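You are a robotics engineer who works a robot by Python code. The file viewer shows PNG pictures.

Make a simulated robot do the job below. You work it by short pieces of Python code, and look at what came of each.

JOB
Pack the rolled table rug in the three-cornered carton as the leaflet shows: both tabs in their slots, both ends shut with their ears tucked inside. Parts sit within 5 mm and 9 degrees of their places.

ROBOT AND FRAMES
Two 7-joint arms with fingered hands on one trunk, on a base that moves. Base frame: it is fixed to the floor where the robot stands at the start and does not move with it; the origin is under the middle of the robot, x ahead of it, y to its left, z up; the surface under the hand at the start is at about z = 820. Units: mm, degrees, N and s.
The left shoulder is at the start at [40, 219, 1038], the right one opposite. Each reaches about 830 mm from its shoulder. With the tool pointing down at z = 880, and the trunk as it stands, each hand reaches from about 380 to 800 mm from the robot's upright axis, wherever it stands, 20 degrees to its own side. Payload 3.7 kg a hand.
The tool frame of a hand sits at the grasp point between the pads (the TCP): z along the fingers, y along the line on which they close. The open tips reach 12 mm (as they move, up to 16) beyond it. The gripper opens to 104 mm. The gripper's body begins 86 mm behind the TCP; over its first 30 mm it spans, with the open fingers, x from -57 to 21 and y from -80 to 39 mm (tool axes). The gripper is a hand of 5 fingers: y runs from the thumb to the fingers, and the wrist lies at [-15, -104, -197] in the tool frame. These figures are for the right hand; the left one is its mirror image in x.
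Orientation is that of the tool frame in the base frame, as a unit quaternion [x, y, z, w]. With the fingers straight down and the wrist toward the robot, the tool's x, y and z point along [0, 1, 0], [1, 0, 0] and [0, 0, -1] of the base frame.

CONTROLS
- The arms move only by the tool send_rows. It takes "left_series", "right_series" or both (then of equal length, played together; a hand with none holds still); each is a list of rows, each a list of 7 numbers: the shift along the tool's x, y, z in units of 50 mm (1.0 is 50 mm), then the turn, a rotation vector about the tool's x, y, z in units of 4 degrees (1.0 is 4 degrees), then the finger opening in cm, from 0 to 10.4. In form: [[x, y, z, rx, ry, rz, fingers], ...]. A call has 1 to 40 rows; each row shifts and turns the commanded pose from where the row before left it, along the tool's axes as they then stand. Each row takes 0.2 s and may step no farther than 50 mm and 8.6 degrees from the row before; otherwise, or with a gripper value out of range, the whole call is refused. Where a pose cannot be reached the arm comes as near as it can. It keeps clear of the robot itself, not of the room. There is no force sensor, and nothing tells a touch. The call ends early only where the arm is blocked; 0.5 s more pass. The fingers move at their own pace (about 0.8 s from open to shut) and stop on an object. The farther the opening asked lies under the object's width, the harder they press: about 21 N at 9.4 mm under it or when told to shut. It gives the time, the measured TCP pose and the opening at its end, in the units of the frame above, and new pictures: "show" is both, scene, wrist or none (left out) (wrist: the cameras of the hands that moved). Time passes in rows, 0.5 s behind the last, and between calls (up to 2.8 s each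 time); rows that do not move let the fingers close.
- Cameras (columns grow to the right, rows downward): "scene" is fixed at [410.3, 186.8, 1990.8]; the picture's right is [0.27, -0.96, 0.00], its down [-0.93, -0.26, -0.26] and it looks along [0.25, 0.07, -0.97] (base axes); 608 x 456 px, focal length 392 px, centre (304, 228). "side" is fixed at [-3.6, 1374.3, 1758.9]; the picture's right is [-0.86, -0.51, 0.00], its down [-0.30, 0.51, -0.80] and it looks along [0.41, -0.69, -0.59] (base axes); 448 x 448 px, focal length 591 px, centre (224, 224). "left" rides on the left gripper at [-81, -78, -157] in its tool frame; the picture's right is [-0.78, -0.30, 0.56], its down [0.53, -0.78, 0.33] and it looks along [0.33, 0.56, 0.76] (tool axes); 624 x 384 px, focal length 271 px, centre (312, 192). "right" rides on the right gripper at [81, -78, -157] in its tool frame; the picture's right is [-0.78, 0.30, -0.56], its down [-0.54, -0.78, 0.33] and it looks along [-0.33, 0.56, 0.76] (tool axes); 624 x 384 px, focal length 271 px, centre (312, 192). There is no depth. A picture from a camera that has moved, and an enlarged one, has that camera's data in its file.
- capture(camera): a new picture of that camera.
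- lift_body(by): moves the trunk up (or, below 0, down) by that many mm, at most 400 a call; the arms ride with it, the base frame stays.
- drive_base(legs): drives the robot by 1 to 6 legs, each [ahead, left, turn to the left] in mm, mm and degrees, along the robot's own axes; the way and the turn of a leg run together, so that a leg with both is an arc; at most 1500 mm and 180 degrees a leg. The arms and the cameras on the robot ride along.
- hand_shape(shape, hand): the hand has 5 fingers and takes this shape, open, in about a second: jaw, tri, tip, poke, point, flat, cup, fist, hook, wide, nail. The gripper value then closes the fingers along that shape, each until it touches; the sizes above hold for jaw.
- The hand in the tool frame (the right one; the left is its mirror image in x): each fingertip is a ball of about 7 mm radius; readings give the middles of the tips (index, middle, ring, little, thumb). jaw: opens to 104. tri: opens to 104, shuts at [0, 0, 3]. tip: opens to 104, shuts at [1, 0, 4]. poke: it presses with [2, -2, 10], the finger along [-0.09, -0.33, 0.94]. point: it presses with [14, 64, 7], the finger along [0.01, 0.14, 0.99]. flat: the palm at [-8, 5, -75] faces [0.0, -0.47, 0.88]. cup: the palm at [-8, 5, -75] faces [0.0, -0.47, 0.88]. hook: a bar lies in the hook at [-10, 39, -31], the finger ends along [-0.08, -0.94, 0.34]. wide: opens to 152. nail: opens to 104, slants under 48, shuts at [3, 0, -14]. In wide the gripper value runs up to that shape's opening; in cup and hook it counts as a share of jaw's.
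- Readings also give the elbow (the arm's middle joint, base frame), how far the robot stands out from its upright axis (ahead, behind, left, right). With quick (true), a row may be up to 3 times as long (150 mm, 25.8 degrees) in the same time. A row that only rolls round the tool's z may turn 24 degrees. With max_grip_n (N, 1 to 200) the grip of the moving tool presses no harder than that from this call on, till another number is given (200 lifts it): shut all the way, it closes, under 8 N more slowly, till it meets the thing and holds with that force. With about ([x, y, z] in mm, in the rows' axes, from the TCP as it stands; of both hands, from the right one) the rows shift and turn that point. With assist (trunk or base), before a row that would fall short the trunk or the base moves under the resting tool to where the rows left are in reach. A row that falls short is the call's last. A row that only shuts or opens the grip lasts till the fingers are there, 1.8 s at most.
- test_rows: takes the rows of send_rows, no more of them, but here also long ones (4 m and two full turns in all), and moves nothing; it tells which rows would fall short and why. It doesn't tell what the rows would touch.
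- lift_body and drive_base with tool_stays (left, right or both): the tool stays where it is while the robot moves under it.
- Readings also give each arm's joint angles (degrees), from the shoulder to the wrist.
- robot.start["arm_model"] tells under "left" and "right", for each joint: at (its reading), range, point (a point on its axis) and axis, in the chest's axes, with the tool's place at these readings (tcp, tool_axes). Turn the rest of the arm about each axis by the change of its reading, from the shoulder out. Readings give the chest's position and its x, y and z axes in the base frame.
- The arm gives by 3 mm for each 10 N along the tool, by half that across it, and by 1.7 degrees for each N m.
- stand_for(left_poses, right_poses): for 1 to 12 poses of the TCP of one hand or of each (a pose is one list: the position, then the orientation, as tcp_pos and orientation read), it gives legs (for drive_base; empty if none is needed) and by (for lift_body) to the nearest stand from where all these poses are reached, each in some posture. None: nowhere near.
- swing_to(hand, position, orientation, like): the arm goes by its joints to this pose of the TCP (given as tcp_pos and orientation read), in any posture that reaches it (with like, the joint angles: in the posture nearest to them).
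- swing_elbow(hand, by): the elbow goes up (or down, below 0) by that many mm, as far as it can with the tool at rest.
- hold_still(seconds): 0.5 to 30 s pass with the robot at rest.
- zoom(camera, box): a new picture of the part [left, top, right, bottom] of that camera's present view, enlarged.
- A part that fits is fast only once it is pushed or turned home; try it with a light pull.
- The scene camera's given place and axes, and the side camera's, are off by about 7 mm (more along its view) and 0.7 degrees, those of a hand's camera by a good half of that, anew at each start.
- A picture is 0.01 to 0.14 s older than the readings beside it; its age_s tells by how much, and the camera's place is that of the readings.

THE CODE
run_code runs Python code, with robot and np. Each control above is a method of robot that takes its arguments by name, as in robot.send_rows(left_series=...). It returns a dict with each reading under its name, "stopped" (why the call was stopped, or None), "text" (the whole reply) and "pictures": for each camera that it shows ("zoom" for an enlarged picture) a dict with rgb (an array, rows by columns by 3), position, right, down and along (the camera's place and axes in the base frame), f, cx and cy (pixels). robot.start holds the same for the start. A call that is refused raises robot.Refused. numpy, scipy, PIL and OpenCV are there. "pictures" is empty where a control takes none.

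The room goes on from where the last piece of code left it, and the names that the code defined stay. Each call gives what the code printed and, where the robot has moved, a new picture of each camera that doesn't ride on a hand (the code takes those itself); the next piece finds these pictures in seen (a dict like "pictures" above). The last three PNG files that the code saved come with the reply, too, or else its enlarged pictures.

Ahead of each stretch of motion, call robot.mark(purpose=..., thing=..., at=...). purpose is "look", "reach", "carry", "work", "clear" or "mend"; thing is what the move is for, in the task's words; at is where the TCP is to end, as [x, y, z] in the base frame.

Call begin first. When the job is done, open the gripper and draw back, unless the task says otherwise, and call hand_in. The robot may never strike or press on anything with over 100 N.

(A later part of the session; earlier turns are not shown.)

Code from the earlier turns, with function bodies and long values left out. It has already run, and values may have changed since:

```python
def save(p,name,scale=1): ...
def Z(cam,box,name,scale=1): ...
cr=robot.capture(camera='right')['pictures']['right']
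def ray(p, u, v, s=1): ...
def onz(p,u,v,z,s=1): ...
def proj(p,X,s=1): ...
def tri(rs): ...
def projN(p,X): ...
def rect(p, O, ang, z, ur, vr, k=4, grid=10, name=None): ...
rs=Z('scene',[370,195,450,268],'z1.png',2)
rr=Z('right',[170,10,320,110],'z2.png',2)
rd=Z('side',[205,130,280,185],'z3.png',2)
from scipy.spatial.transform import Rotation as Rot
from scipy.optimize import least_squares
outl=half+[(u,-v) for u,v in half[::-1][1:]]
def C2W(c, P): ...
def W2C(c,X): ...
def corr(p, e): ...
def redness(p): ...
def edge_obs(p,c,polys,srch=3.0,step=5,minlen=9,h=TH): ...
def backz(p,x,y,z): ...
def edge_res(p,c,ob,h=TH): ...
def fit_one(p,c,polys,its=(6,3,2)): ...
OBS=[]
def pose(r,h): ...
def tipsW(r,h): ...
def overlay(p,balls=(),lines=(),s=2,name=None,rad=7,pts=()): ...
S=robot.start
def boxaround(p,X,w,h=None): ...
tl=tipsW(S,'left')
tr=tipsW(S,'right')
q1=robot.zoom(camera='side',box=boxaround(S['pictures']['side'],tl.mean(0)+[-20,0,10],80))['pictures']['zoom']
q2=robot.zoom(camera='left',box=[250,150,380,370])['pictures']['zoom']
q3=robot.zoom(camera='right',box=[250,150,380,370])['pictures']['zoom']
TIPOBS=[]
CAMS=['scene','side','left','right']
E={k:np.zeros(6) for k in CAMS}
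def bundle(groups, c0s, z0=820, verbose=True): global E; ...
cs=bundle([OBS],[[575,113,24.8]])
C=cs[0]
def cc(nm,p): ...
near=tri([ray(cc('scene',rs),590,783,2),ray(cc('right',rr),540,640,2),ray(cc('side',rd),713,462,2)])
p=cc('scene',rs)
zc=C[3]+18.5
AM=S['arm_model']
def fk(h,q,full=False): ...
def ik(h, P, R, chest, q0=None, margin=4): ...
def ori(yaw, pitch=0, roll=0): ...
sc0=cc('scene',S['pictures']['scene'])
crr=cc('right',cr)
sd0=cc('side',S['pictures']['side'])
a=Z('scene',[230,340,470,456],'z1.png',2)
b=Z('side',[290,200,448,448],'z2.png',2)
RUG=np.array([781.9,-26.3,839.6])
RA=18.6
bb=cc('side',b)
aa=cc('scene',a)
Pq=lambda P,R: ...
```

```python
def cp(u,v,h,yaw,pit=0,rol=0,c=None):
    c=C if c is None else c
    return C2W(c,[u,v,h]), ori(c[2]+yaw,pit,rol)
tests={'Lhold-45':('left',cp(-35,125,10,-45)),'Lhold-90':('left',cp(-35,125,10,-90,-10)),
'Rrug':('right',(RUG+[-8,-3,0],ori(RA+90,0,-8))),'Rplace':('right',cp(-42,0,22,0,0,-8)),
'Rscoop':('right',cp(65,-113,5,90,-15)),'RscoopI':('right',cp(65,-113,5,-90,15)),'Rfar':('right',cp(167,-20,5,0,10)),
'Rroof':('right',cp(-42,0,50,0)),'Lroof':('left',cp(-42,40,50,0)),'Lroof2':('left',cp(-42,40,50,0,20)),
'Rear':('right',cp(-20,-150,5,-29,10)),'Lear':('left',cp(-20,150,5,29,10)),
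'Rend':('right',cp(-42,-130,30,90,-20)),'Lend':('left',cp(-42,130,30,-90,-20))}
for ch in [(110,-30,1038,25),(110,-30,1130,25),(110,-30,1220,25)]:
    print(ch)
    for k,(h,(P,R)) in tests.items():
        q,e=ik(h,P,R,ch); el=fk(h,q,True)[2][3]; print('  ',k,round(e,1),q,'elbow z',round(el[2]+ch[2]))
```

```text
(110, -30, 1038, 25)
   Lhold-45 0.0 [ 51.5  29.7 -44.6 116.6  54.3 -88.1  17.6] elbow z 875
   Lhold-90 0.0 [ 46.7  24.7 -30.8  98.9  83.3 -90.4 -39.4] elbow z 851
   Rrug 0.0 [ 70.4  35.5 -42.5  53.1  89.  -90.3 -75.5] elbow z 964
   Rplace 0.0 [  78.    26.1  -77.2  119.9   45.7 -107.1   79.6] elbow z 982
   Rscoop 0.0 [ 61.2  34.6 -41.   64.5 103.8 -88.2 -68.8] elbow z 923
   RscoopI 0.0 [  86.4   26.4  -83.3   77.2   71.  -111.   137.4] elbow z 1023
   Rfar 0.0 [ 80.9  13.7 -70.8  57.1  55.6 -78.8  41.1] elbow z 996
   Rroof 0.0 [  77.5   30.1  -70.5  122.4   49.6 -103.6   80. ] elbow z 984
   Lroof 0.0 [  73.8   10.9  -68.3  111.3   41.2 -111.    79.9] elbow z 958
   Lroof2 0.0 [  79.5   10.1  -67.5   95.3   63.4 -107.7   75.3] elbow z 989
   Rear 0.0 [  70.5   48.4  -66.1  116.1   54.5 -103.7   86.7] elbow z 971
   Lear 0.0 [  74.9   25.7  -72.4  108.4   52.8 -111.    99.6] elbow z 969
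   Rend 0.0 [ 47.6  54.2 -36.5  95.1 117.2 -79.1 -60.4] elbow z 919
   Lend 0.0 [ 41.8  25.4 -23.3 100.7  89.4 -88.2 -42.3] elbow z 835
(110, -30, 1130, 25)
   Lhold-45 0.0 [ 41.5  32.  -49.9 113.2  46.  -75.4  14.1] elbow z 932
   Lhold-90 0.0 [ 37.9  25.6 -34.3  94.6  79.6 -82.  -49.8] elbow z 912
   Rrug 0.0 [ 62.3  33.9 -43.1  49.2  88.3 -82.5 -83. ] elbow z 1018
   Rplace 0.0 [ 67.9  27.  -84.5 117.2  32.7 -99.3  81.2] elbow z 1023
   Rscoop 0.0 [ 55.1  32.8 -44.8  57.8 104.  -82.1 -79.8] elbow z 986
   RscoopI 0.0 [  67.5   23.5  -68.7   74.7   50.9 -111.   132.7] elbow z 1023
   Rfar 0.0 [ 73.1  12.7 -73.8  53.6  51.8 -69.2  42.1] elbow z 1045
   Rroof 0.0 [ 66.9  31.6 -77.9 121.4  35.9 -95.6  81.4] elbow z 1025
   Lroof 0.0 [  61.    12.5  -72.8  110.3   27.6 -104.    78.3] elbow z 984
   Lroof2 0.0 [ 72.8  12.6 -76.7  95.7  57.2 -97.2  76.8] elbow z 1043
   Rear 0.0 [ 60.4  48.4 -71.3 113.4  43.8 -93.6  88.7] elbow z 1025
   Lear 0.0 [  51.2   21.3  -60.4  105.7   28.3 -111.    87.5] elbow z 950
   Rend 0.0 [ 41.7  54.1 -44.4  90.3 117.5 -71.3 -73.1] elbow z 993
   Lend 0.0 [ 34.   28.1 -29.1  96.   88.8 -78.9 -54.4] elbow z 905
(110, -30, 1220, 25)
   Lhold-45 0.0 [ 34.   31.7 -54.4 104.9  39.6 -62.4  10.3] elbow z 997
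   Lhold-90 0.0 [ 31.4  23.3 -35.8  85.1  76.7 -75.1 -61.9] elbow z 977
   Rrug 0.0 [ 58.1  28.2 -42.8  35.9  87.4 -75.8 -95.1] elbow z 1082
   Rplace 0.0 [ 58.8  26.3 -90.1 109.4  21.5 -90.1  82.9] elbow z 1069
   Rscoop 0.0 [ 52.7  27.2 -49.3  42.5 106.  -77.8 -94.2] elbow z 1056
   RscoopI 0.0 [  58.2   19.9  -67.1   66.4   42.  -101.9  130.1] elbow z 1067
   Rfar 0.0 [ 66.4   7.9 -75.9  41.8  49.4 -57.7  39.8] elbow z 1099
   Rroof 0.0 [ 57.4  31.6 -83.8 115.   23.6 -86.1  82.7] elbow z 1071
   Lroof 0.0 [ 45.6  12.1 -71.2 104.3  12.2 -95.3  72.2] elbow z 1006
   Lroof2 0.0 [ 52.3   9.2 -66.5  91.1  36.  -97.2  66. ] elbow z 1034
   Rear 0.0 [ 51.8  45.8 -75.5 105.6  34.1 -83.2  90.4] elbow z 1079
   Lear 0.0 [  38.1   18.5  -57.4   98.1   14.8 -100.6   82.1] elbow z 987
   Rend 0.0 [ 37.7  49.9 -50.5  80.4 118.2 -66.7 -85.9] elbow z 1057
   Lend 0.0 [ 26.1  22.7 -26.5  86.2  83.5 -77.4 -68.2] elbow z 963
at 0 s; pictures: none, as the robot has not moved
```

```python
from scipy.spatial.transform import Slerp, RotationSpline
from scipy.interpolate import CubicSpline, PchipInterpolator
CMD={}; GRIP={'left':10.4,'right':10.4}; LAST=S
def sync(r,hands=('left','right')):
    global LAST; LAST=r
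    for h in hands: CMD[h]=pose(r,h)
def show(r,hands=('left','right')):
    print('t',r['t'],'stopped',r['stopped'])
    for h in hands:
        P,R=pose(r,h); e=P-CMD[h][0]; er=np.degrees(Rot.from_matrix(R@CMD[h][1].T).as_rotvec())
        print(h,'C',W2C(C,P),'err',e,er,'w',r[h+'_width'],'q',np.round(r[h+'_joint angles']),'elb z',r[h+'_elbow'][2])
def torows(h,seq,start=None):
    P,R=CMD[h] if start is None else start; rows=[]
    for P2,R2,g in seq:
        d=R.T@(P2-P)/50; w=np.degrees(Rot.from_matrix(R.T@R2).as_rotvec())/4
        rows.append([*map(float,d),*map(float,w),float(g)]); P,R=P2,R2
    return rows
def path(h,keys,v=35,w=7.0,ease=True,start=None,n=None,g0=None):
    # smooth path through keys [(P,R,grip cm)], top speed v mm/row, w deg/row
    P0,R0=CMD[h] if start is None else start
    Ps=[P0]+[np.array(k[0],float) for k in keys]; Rs=[R0]+[k[1] for k in keys]; gs=[GRIP[h] if g0 is None else g0]+[k[2] for k in keys]
    dt=[max(np.linalg.norm(Ps[i+1]-Ps[i])/v,np.degrees(Rot.from_matrix(Rs[i].T@Rs[i+1]).magnitude())/w,.05) for i in range(len(keys))]
    T=np.r_[0,np.cumsum(dt)]; fp=PchipInterpolator(T,np.array(Ps)) if len(keys)>1 else None; sl=Slerp(T,Rot.from_matrix(np.array(Rs)))
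    N=n or max(1,int(np.ceil(T[-1]+(2 if ease and T[-1]>1.5 else 0))))
    wt=np.ones(N)
    if ease and N>=4: wt[0]=wt[-1]=.35; wt[1]=wt[-2]=.75
    ts=np.minimum(np.cumsum(wt)/wt.sum()*T[-1],T[-1])
    return [((fp(t) if fp is not None else Ps[0]+(Ps[1]-Ps[0])*t/T[-1]),sl(t).as_matrix(),float(np.interp(t,T,gs))) for t in ts]
def pad(seq,n): return seq+[seq[-1]]*(n-len(seq))
def go(left=None,right=None,test=False,quiet=False,**kw):
    global LAST
    sq={h:s for h,s in (('left',left),('right',right)) if s}; n=max(len(s) for s in sq.values()); sq={h:pad(s,n) for h,s in sq.items()}
    if test:
        r=robot.test_rows(**{h+'_series':torows(h,s)[:40] for h,s in sq.items()}); print(n,'rows:',r['text']); return r
    for i in range(0,n,40):
        r=robot.send_rows(**{h+'_series':torows(h,s[i:i+40]) for h,s in sq.items()},**kw)
        for h,s in sq.items(): CMD[h]=s[i:i+40][-1][:2]; GRIP[h]=s[i:i+40][-1][2]
        LAST=r
        if r['stopped']: print('STOPPED',r['text'][:600]); break
    if not quiet: show(r,list(sq))
    return r
def mark(purpose,thing,at): robot.mark(purpose=purpose,thing=thing,at=[round(float(x),1) for x in at])
mark('reach','rolled table rug',RUG)
r=robot.drive_base(legs=[[101.7,-53.5,25]]); print(r['text'])
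```

```text
t: 2.1
left_tcp_pos: [447.6, 470.6, 1046.0]
left_orientation: [0.542, 0.84, -0.002, 0.0]
left_width: 103.6
left_shape: jaw
left_fingertips: [[-6.3, 58.1, 3.1], [11.6, 58.9, 3.8], [28.7, 60.0, -0.8], [42.2, 57.5, -19.5], [0.6, -59.1, 2.4]]
left_joint angles: [78.1, 44.7, -27.2, 96.5, 57.4, -113.7, 26.1]
left_elbow: [177.0, 476.3, 1005.4]
right_tcp_pos: [572.1, -11.3, 1059.9]
right_orientation: [0.542, 0.84, -0.002, -0.001]
right_width: 103.9
right_shape: jaw
right_fingertips: [[6.4, 57.7, 3.4], [-10.2, 59.2, 3.4], [-27.1, 59.3, -0.2], [-42.5, 57.0, -18.8], [0.3, -58.9, 1.6]]
right_joint angles: [96.5, 41.3, -50.4, 115.4, 76.0, -115.3, 63.0]
right_elbow: [543.3, -294.0, 1081.6]
trunk travel left (down, up): [-275.0, 196.0]
robot x, y, heading: [109.3, -28.7, 24.4]
stands out: [590.0, 409.0, 514.0, 492.0]
chest position: [111.3, -28.2, 1037.7]
chest axes: [[0.9117, 0.4109, -0.0021], [-0.4109, 0.9117, -0.0004], [0.0018, 0.0012, 1.0]]
at 2 s; pictures: scene, side
```

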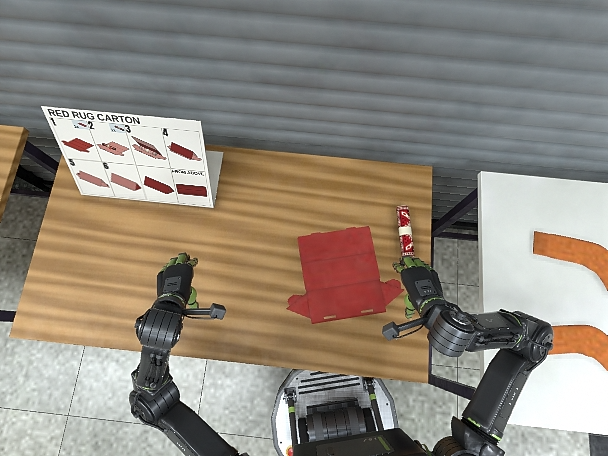

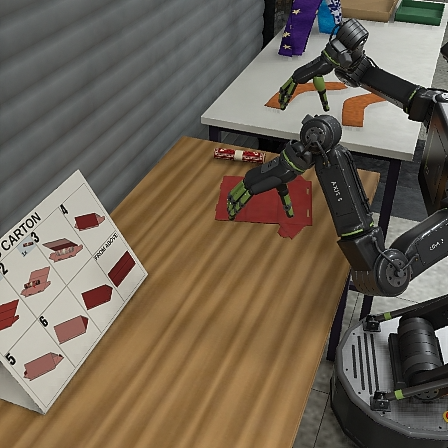

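```python
r=robot.lift_body(by=130,tool_stays='both'); print(r['text']); sync(r)
zr2=robot.capture(camera='right')['pictures']['right']; save(zr2,'z1.png',2)
ax=np.array([np.cos(np.radians(RA)),np.sin(np.radians(RA)),0])
G=RUG-ax*8+[0,0,0]; RG=ori(RA+90,0,0)
seq=path('right',[(G+[-15,-5,90],ori(RA+85),7.0),(G+[0,0,50],RG,6.6)],v=40,w=8)
go(right=seq+path('right',[(G,RG,6.6)],start=seq[-1][:2],g0=6.6),test=True)
```

```text
t: 4.7
left_tcp_pos: [447.2, 470.7, 1045.7]
left_orientation: [0.542, 0.84, -0.001, 0.0]
left_width: 103.6
left_shape: jaw
left_fingertips: [[-6.3, 58.1, 3.1], [11.6, 58.9, 3.8], [28.7, 60.0, -0.8], [42.2, 57.5, -19.5], [0.6, -59.1, 2.4]]
left_joint angles: [54.3, 51.3, -24.6, 108.0, 54.1, -98.4, 29.6]
left_elbow: [116.4, 480.0, 1063.1]
right_tcp_pos: [571.9, -11.8, 1059.7]
right_orientation: [0.542, 0.84, -0.001, 0.0]
right_width: 103.9
right_shape: jaw
right_fingertips: [[6.4, 57.7, 3.4], [-10.2, 59.2, 3.4], [-27.1, 59.3, -0.2], [-42.5, 57.0, -18.8], [0.3, -58.9, 1.6]]
right_joint angles: [78.9, 48.9, -56.5, 129.2, 62.9, -103.4, 67.8]
right_elbow: [528.6, -330.5, 1133.8]
trunk travel left (down, up): [-405.0, 66.0]
robot x, y, heading: [109.4, -28.8, 24.4]
stands out: [590.0, 341.0, 541.0, 521.0]
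chest position: [111.4, -28.3, 1166.1]
chest axes: [[0.9117, 0.4109, -0.002], [-0.4109, 0.9117, -0.0004], [0.0016, 0.0012, 1.0]]
15 rows: every row is in reach
right fingertips at the last pose, as now bent (base frame): [[749.0, 24.0, 837.0], [765.0, 31.0, 836.0], [781.0, 36.0, 840.0], [796.0, 39.0, 859.0], [792.0, -85.0, 838.0]]
at 5 s; pictures: scene, side, z1.png
```

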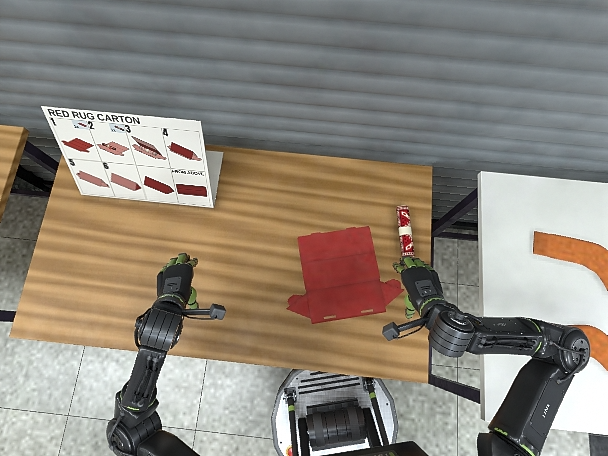

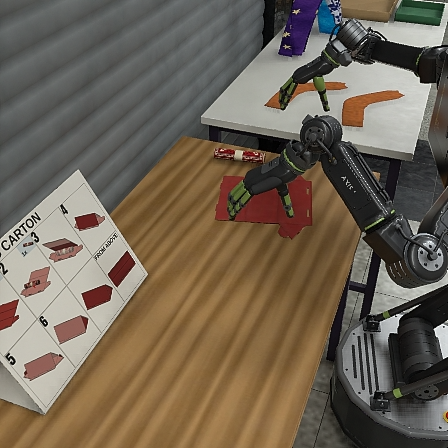

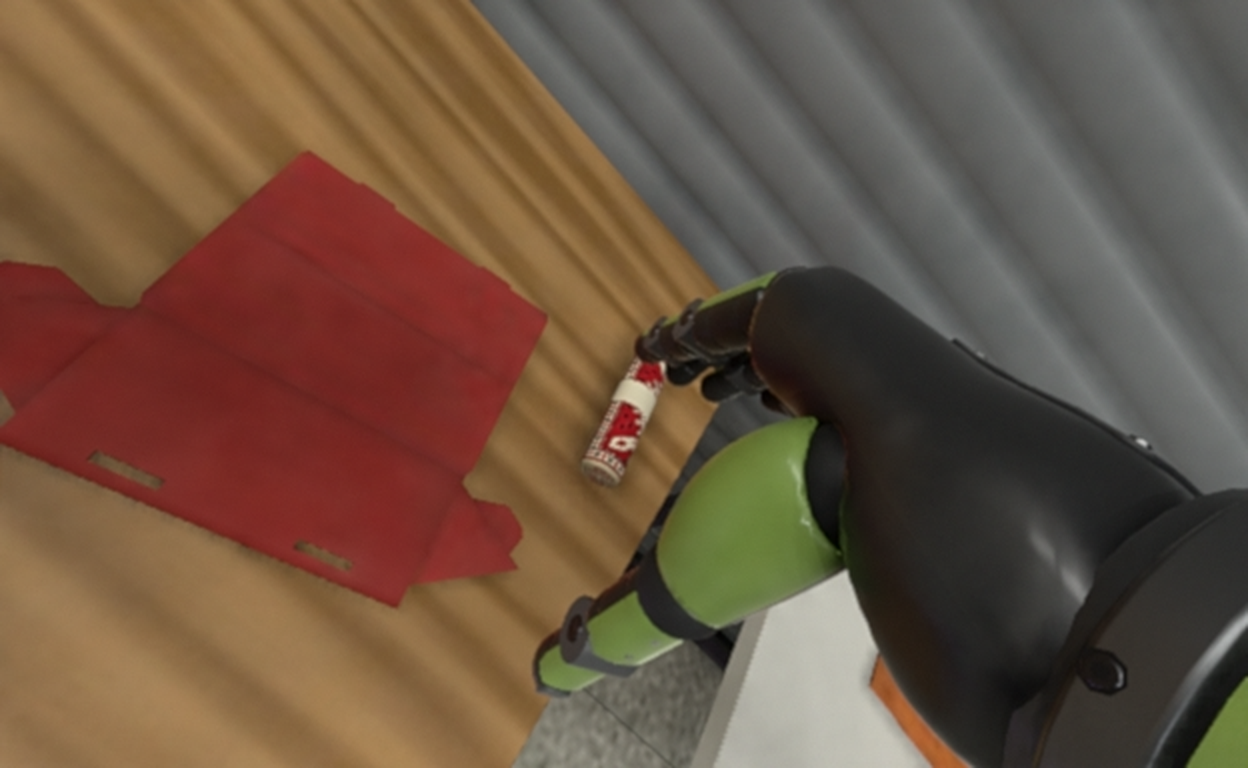

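```python
def addview(nm,p,grp,c=None,polys=None):
    c=C if c is None else c
    c2,ob,sd=fit_one(cc(nm,p),c,polys or [outl],its=(4,2)); print(nm,np.round(c2,2).tolist(),len(ob),round(sd,2))
    if grp is not None: grp.append((nm,p,ob))
    return c2
addview('right',zr2,OBS); C=bundle([OBS],[C])[0]
print('white table',tri([ray(sc0,481,171),ray(sd0,202,118),ray(crr,690,131,2)]))
q,e=ik('right',G,RG,(111,-28,1166,24.3),np.array(r['right_joint angles'])); print(q,e,fk('right',q,True)[2][3]+[0,0,1166])
mark('reach','rolled table rug',G)
r=go(right=seq,show='wrist'); pr=r['pictures']['right']
overlay(cc('right',pr),tipsW(r,'right'),[[RUG-ax*78+[0,0,19],RUG+ax*78+[0,0,19]],C2W(C,np.c_[outl,np.full(len(outl),3)])],name='z1.png')
```

```text
right [577.52, 113.49, 24.61, 820.83] 48 0.13
scene [0.15, -0.99, 4.01, 0.27, -0.02, 0.23]
side [1.16, -3.78, -3.19, -0.14, -0.13, 0.17]
left [1.7, -2.92, -0.07, 0.26, 0.19, 0.28]
right [-0.56, 1.79, 2.03, -0.15, -0.18, 0.46]
z 820.79 1.11 scale -0.0017 [[575.94, 114.02, 24.47, 820.79]] [0.76, 0.51, 0.09] cost 20.7
white table (array([1049.9, -222.9,  817.5]), [2.0, 3.8, 2.1])
[ 69.8  23.3 -48.3  22.   89.8 -86.  -93.8] 0.011331154920554405 [ 322.  -331.3 1077.1]
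t 8.0 stopped None
right C [ 120.6 -210.9   68. ] err [-1.2  0.9 -0.8] [-0.3  0.2  0. ] w 66.4 q [ 72.  29. -54.  34.  95. -88. -85.] elb z 1094.2
at 8 s; pictures: scene, side, z1.png
```

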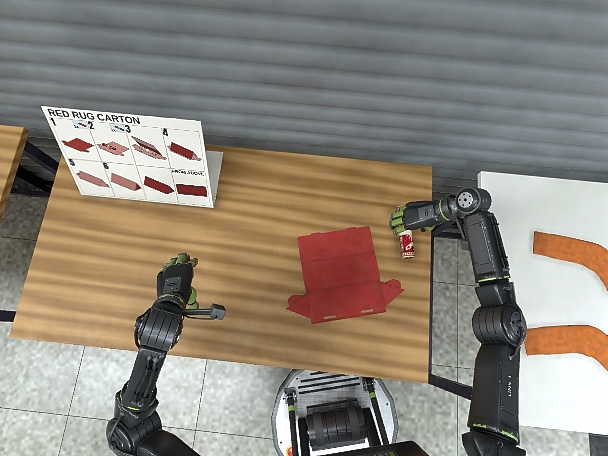

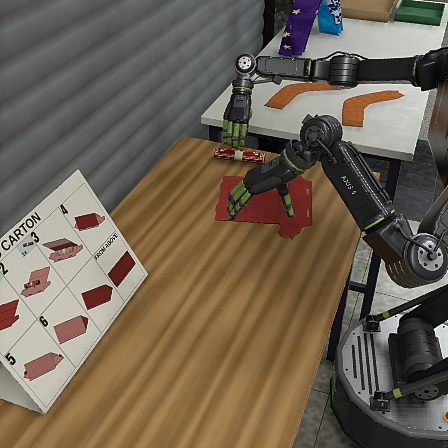

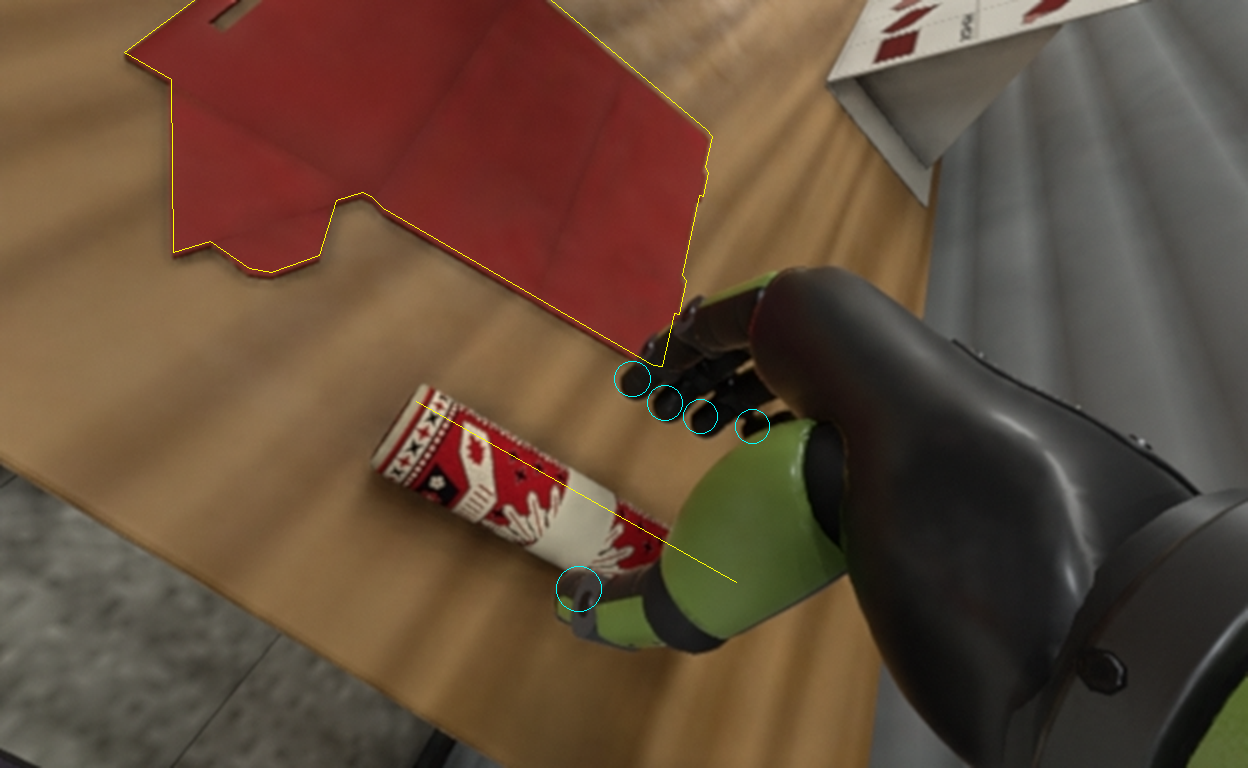

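```python
print(r['right_fingertips'])
G2=G+[1,-1,4]
s=path('right',[(G2,RG,5.6)],v=20)
s+=[(G2,RG,4.5),(G2,RG,2.6),(G2,RG,2.6)]
r=go(right=s,max_grip_n=10,show='wrist'); pr=r['pictures']['right']; print(r['right_fingertips'])
overlay(cc('right',pr),tipsW(r,'right'),[[RUG-ax*78+[0,0,19],RUG+ax*78+[0,0,19]],C2W(C,np.c_[outl,np.full(len(outl),3)])],name='z1.png')
q=Z('side',[200,110,280,190],'z2.png',2)
```

```text
[[6.1, 40.5, 4.2], [-11.0, 39.7, 4.2], [-26.5, 41.4, 0.4], [-43.3, 42.4, -12.3], [-0.2, -40.3, 2.5]]
t 11.6 stopped None
right C [ 123.4 -211.9   23.4] err [0.7 2.2 0.6] [-0.3  0.2  0. ] w 30.3 q [ 71.  24. -53.  22.  94. -85. -93.] elb z 1081.5
[[6.2, 22.1, 4.3], [-10.5, 22.9, 4.7], [-26.4, 21.6, 0.1], [-42.5, 19.5, -12.9], [-0.6, -23.6, 3.6]]
at 12 s; pictures: scene, side, z1.png, z2.png
```

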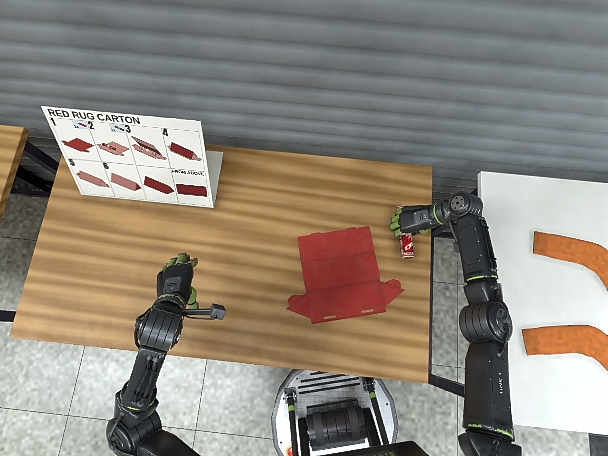

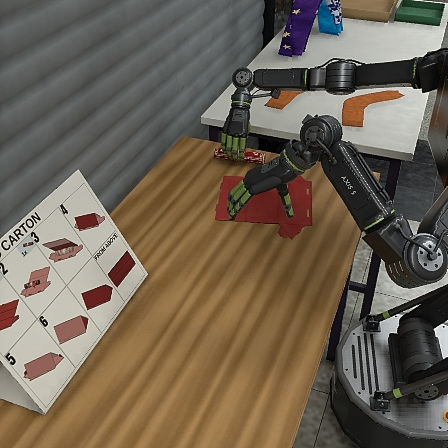

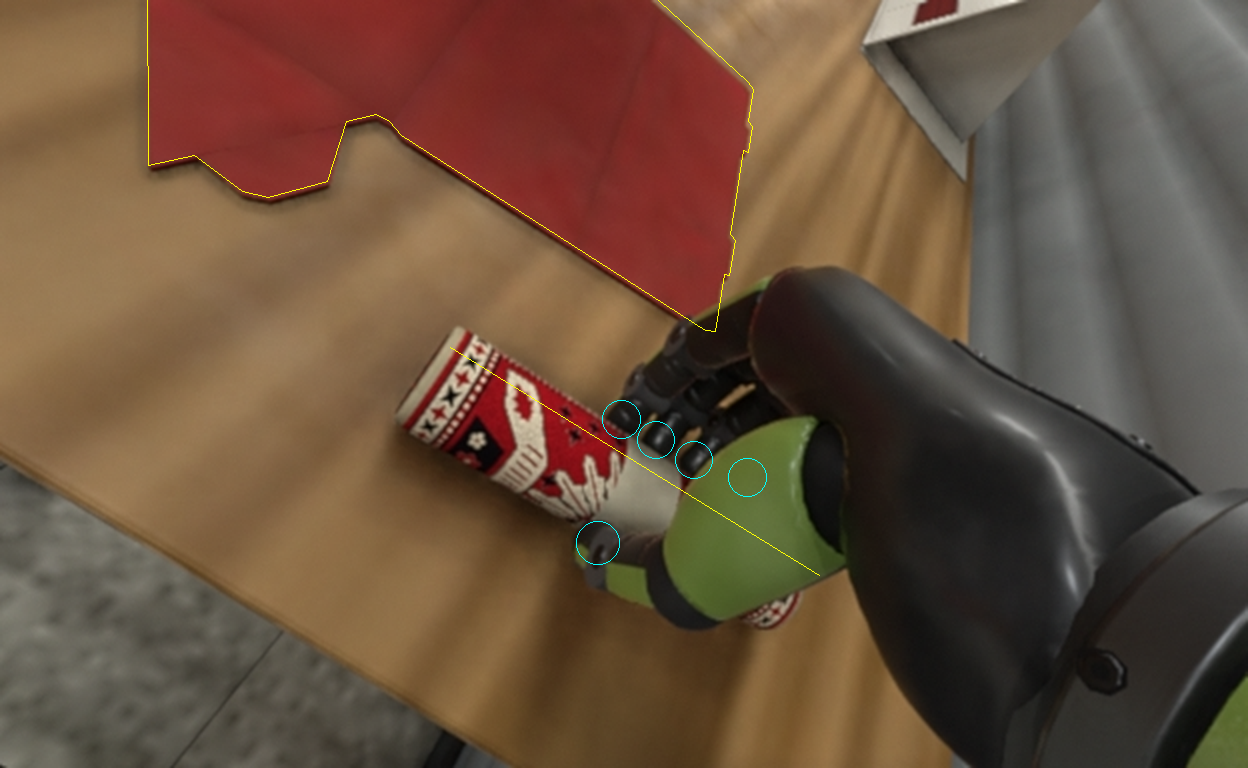

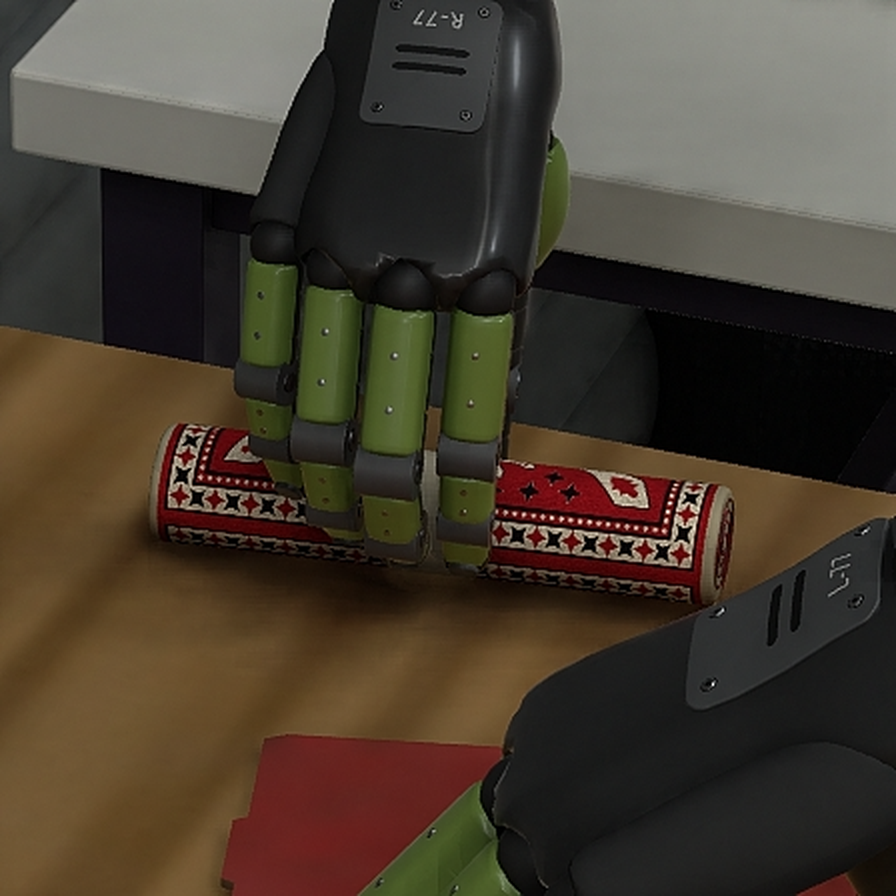

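```python
addview('right',pr,OBS)
P,R=pose(r,'right'); rug_t=R.T@(RUG-P); rax_t=R.T@ax; print(rug_t,np.round(rax_t,3))
Rp=ori(C[2]); Pp=C2W(C,[-42.3,0,3+18.8])-Rp@rug_t
s=path('right',[(G2+[-10,3,35],ori(RA+85),2.6),((G2+Pp)/2+[0,0,55],ori((RA+90+C[2])/2),2.6),(Pp+[5,-3,40],ori(C[2]+4),2.6),(Pp+[0,0,12],Rp,2.6)],v=32,w=7)
go(right=s,test=True)
mark('carry','rolled table rug',Pp)
r=go(right=s,show='wrist'); pr=r['pictures']['right']
P,R=pose(r,'right'); rc=P+R@rug_t; ra=R@rax_t
overlay(cc('right',pr),tipsW(r,'right'),[[rc-ra*78+[0,0,19],rc+ra*78+[0,0,19]],C2W(C,np.c_[outl,np.full(len(outl),3)])],name='z1.png')
q=robot.zoom(camera='scene',box=[282,218,412,330])['pictures']['zoom']
rect(cc('scene',q),C[:2],C[2],rc[2],(-110,50),(-190,190),k=3.2,name='z2.png'); print(W2C(C,rc))
```

```text
right [576.85, 110.66, 25.21, 820.79] 36 0.5
[-6.1 -0.5  4.6] [-1. -0. -0.]
15 rows: every row is in reach
right fingertips at the last pose, as now bent (base frame): [[552.0, 117.0, 856.0], [560.0, 102.0, 856.0], [564.0, 87.0, 860.0], [570.0, 72.0, 872.0], [512.0, 93.0, 857.0]]
t 15.6 stopped None
right C [-41.7   8.1  40.6] err [-0.8  1.9  2.2] [-0.1 -0.1  0.3] w 24.7 q [ 51.  27. -70. 118.  22. -96.  73.] elb z 990.6
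[-42.2   2.   36. ]
at 16 s; pictures: scene, side, z1.png, z2.png
```

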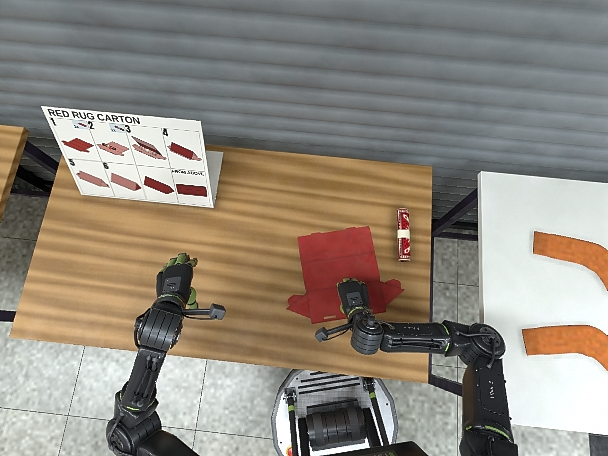

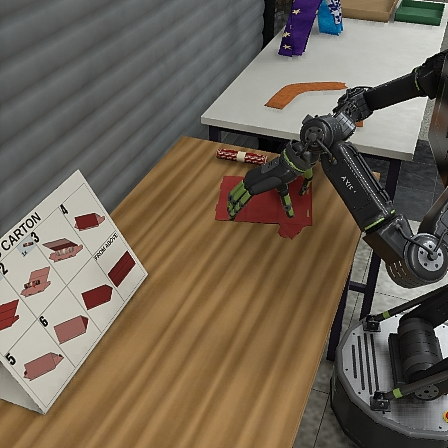

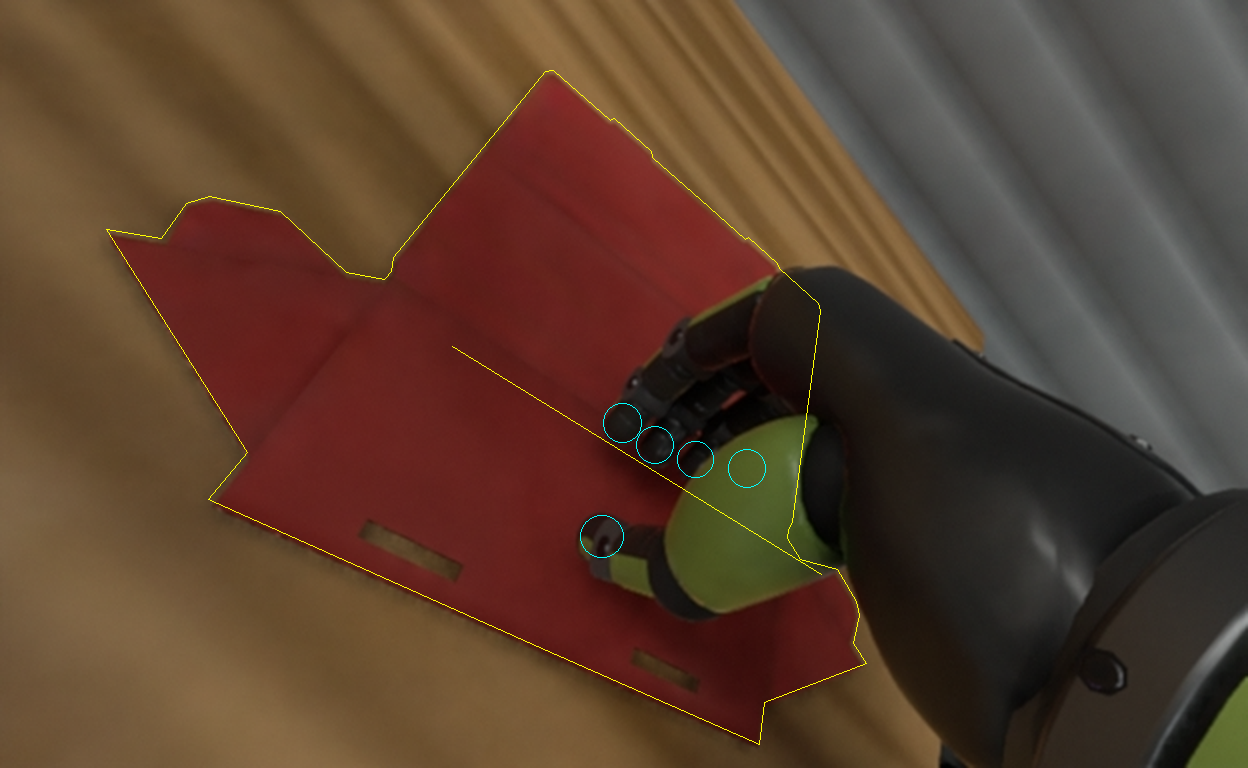

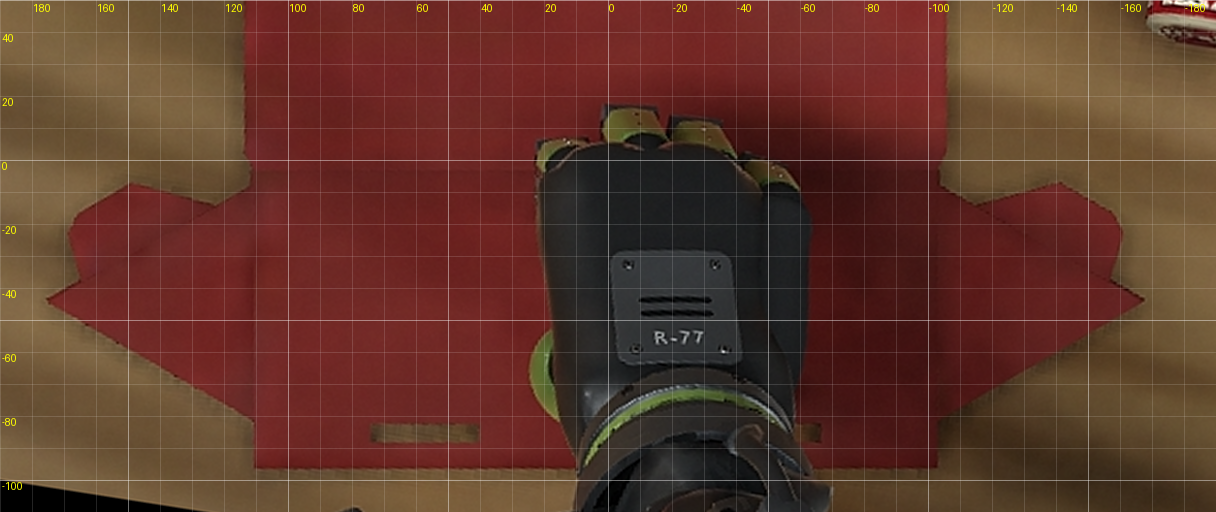

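```python
OBS.pop()  # view with red side faces
addview('right',pr,OBS); C=bundle([OBS],[C])[0]
rs=Z('scene',[370,198,450,271],'z1.png',2)
rd=Z('side',[205,125,280,185],'z2.png',2)
print(r['right_fingertips'])
```

```text
right [575.57, 112.28, 24.54, 820.79] 113 0.19
scene [0.3, -0.7, 7.68, 0.22, -0.03, 0.18]
side [-0.02, -4.02, 0.74, -0.14, -0.05, 0.07]
left [1.67, -3.32, 0.15, 0.16, 0.27, 0.28]
right [-0.4, -0.18, 1.69, -0.29, -0.27, 0.29]
z 821.69 0.95 scale -0.0058 [[575.11, 114.16, 24.52, 821.69]] [0.68, 0.48, 0.09] cost 32.4
[[6.1, 19.9, 3.6], [-10.3, 20.1, 4.6], [-26.4, 21.6, 0.1], [-41.4, 22.7, -12.3], [-0.4, -21.5, 3.4]]
at 16 s; pictures: z1.png, z2.png
```

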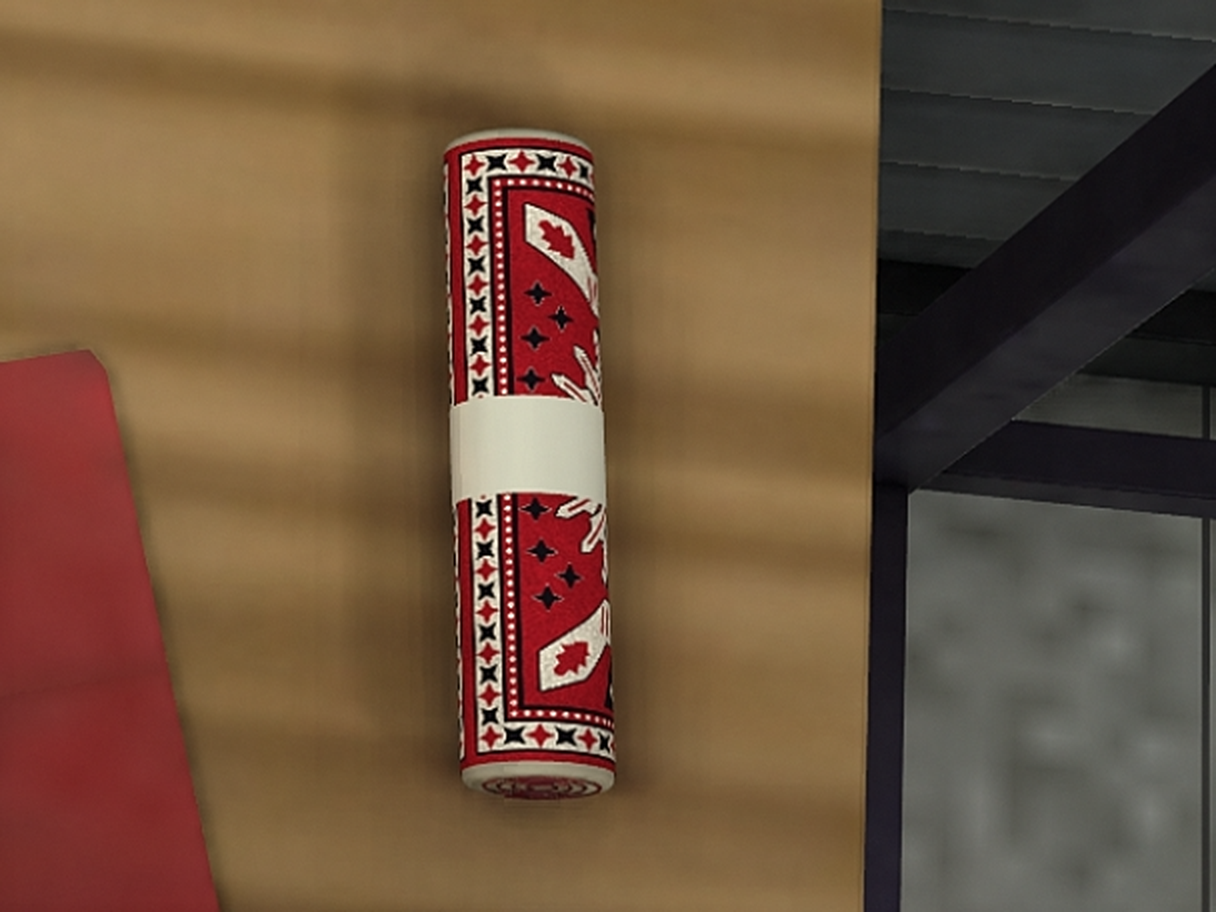

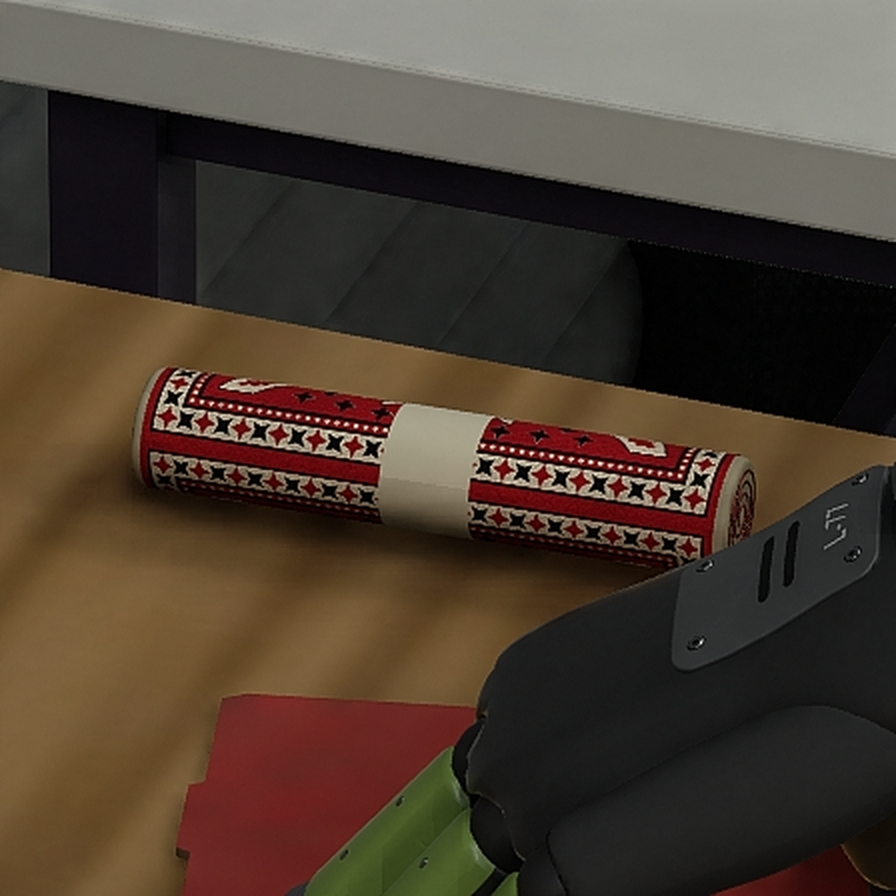

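```python
p=cc('scene',rs); zc=C[3]+18.7
m=lambda a,b:(onz(p,*a,zc,2)+onz(p,*b,zc,2))/2
A_=m((444,160),(594,158)); B_=m((462,775),(616,775)); RUG=(m((449,408),(604,405))+m((452,505),(607,503)))/2
ax=(A_-B_)/np.linalg.norm(A_-B_); RA=np.degrees(np.arctan2(ax[1],ax[0])); print(RUG,RA,np.linalg.norm(onz(p,449,408,zc,2)-onz(p,604,405,zc,2)))
G=RUG+[0,0,-2]; RG=ori(RA+90)
mark('mend','rolled table rug',G)
r=robot.hand_shape(shape='tri',hand='right'); GRIP['right']=10.4; print(r['right_fingertips'])
P0=CMD['right'][0]
s=path('right',[((P0+G)/2+[0,0,50],ori((RA+90+C[2])/2),8),(G+[-6,2,48],ori(RA+87),6.2),(G+[0,0,22],RG,6.0),(G,RG,5.6)],v=32,w=7.5)
r=go(right=s,show='wrist'); pr=r['pictures']['right']; print(r['right_fingertips'])
overlay(cc('right',pr),tipsW(r,'right'),[[RUG-ax*78+[0,0,19],RUG+ax*78+[0,0,19]],C2W(C,np.c_[outl,np.full(len(outl),3)])],name='z1.png')
q=robot.zoom(camera='side',box=[200,110,280,190])['pictures']['zoom']; overlay(cc('side',q),tipsW(r,'right'),name='z2.png')
```

```text
[769.5 -22.4 840.4] 13.631617914220875 37.43039938191373
[[8.2, 56.6, 4.2], [-9.4, 57.9, 3.7], [-25.1, -8.8, -51.1], [-35.8, -8.9, -57.9], [0.6, -57.9, 1.2]]
t 19.9 stopped None
right C [ 119.  -203.9   16.2] err [-1.5  0.4 -0.5] [0. 0. 0.] w 57.1 q [ 67.  29. -56.  36.  98. -79. -83.] elb z 1068.0
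[[9.0, 36.3, 4.1], [-8.4, 36.5, 4.0], [-25.4, -6.8, -57.0], [-36.6, -8.1, -61.5], [-0.1, -36.1, 2.9]]
at 20 s; pictures: scene, side, z1.png, z2.png
```

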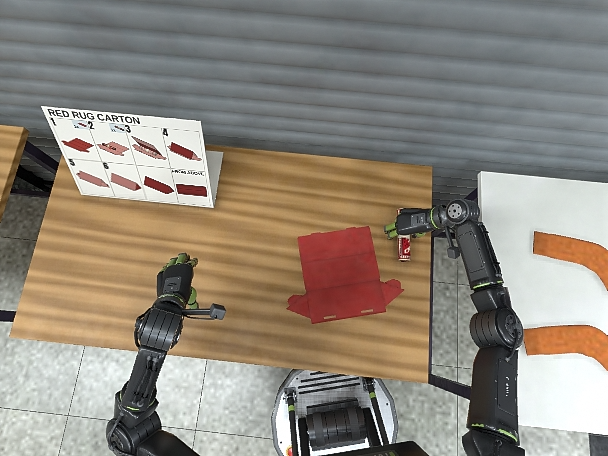

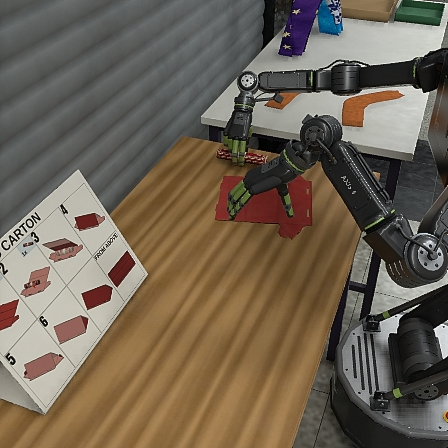

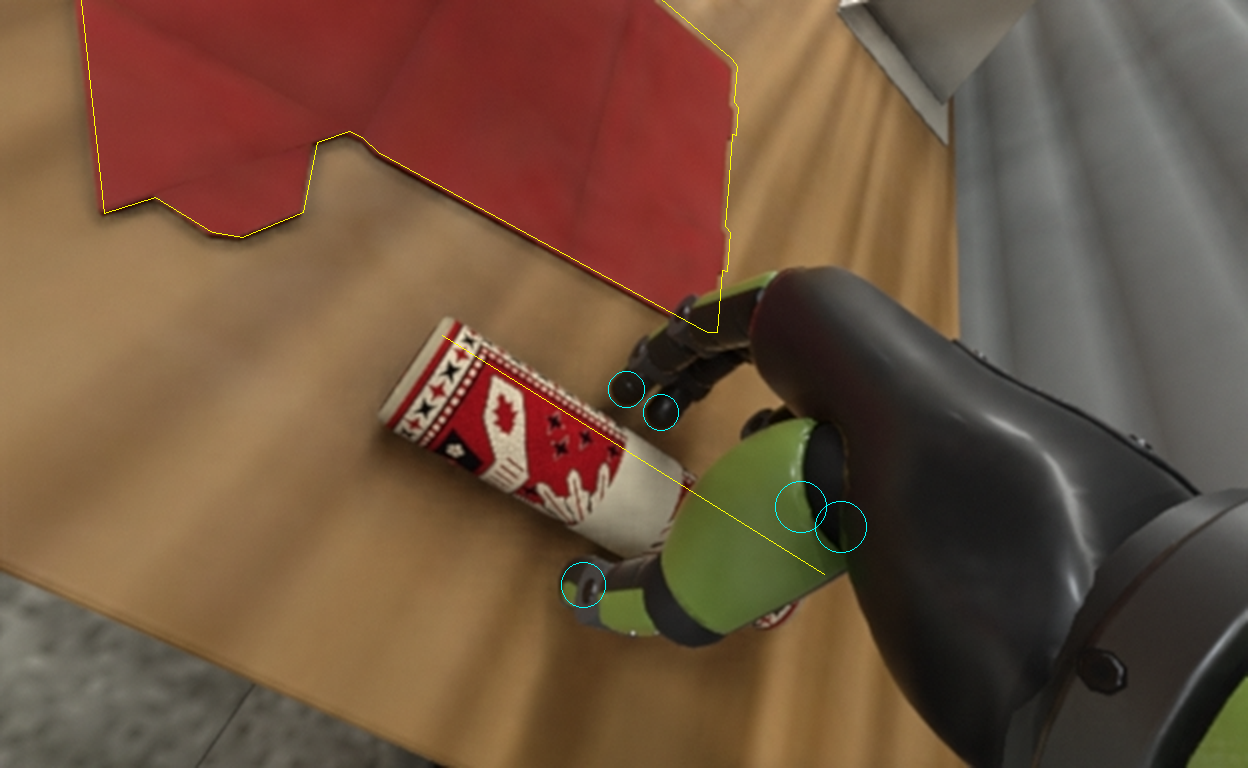

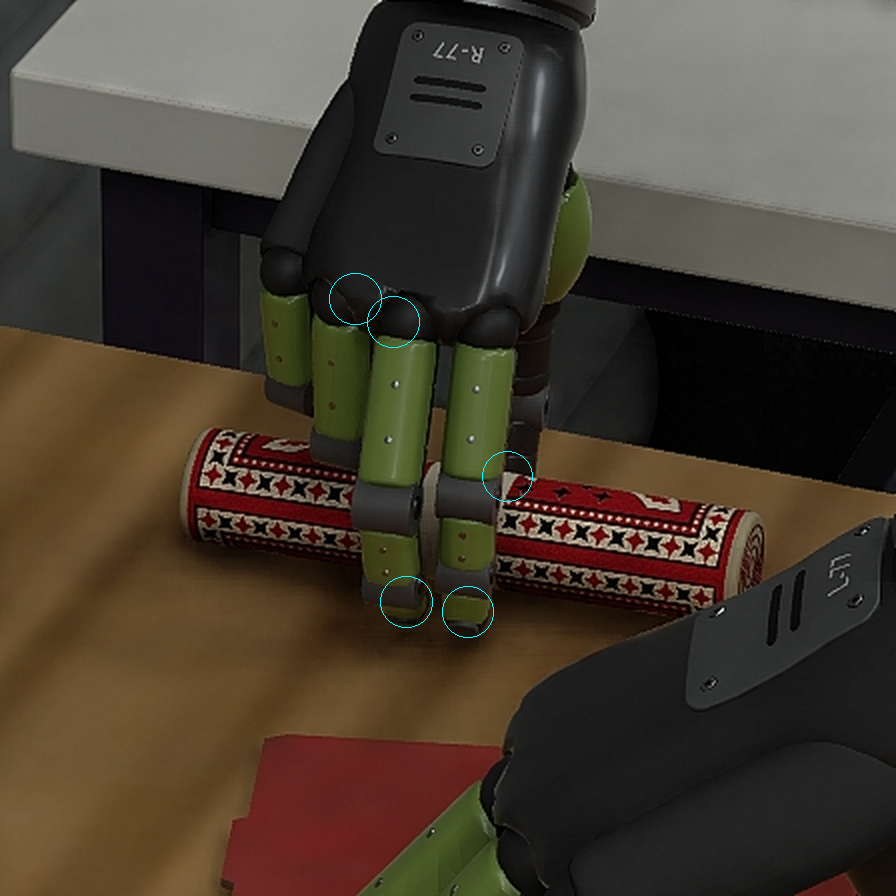

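```python
s=[(G,RG,4.0),(G,RG,1.8),(G,RG,1.8),(G,RG,1.8)]
s+=path('right',[(G+[-4,2,30],ori(RA+88),1.8)],v=12,start=(G,RG),g0=1.8)
r=go(right=s,max_grip_n=15,show='wrist'); pr=r['pictures']['right']; print(r['right_fingertips'])
rug_t=np.array([0,0,-2.]);rax_t=np.array([-1.,0,0])
P,R=pose(r,'right'); rc=P+R@rug_t; ra=R@rax_t
overlay(cc('right',pr),tipsW(r,'right'),[[rc-ra*78+[0,0,19],rc+ra*78+[0,0,19]]],name='z1.png')
q=robot.zoom(camera='side',box=[200,105,280,185])['pictures']['zoom']; overlay(cc('side',q),tipsW(r,'right'),[[rc-ra*78,rc+ra*78]],name='z2.png')
```

```text
t 23.4 stopped None
right C [ 116.3 -199.9   47. ] err [-1.6  1.   0.3] [0.1 0.1 0.3] w 32.1 q [ 67.  33. -56.  45.  97. -80. -75.] elb z 1072.1
[[8.7, 22.1, 4.3], [-8.5, 23.3, 3.3], [-24.9, -5.2, -65.1], [-36.9, -4.7, -69.7], [-0.2, -23.2, 2.6]]
at 23 s; pictures: scene, side, z1.png, z2.png
```

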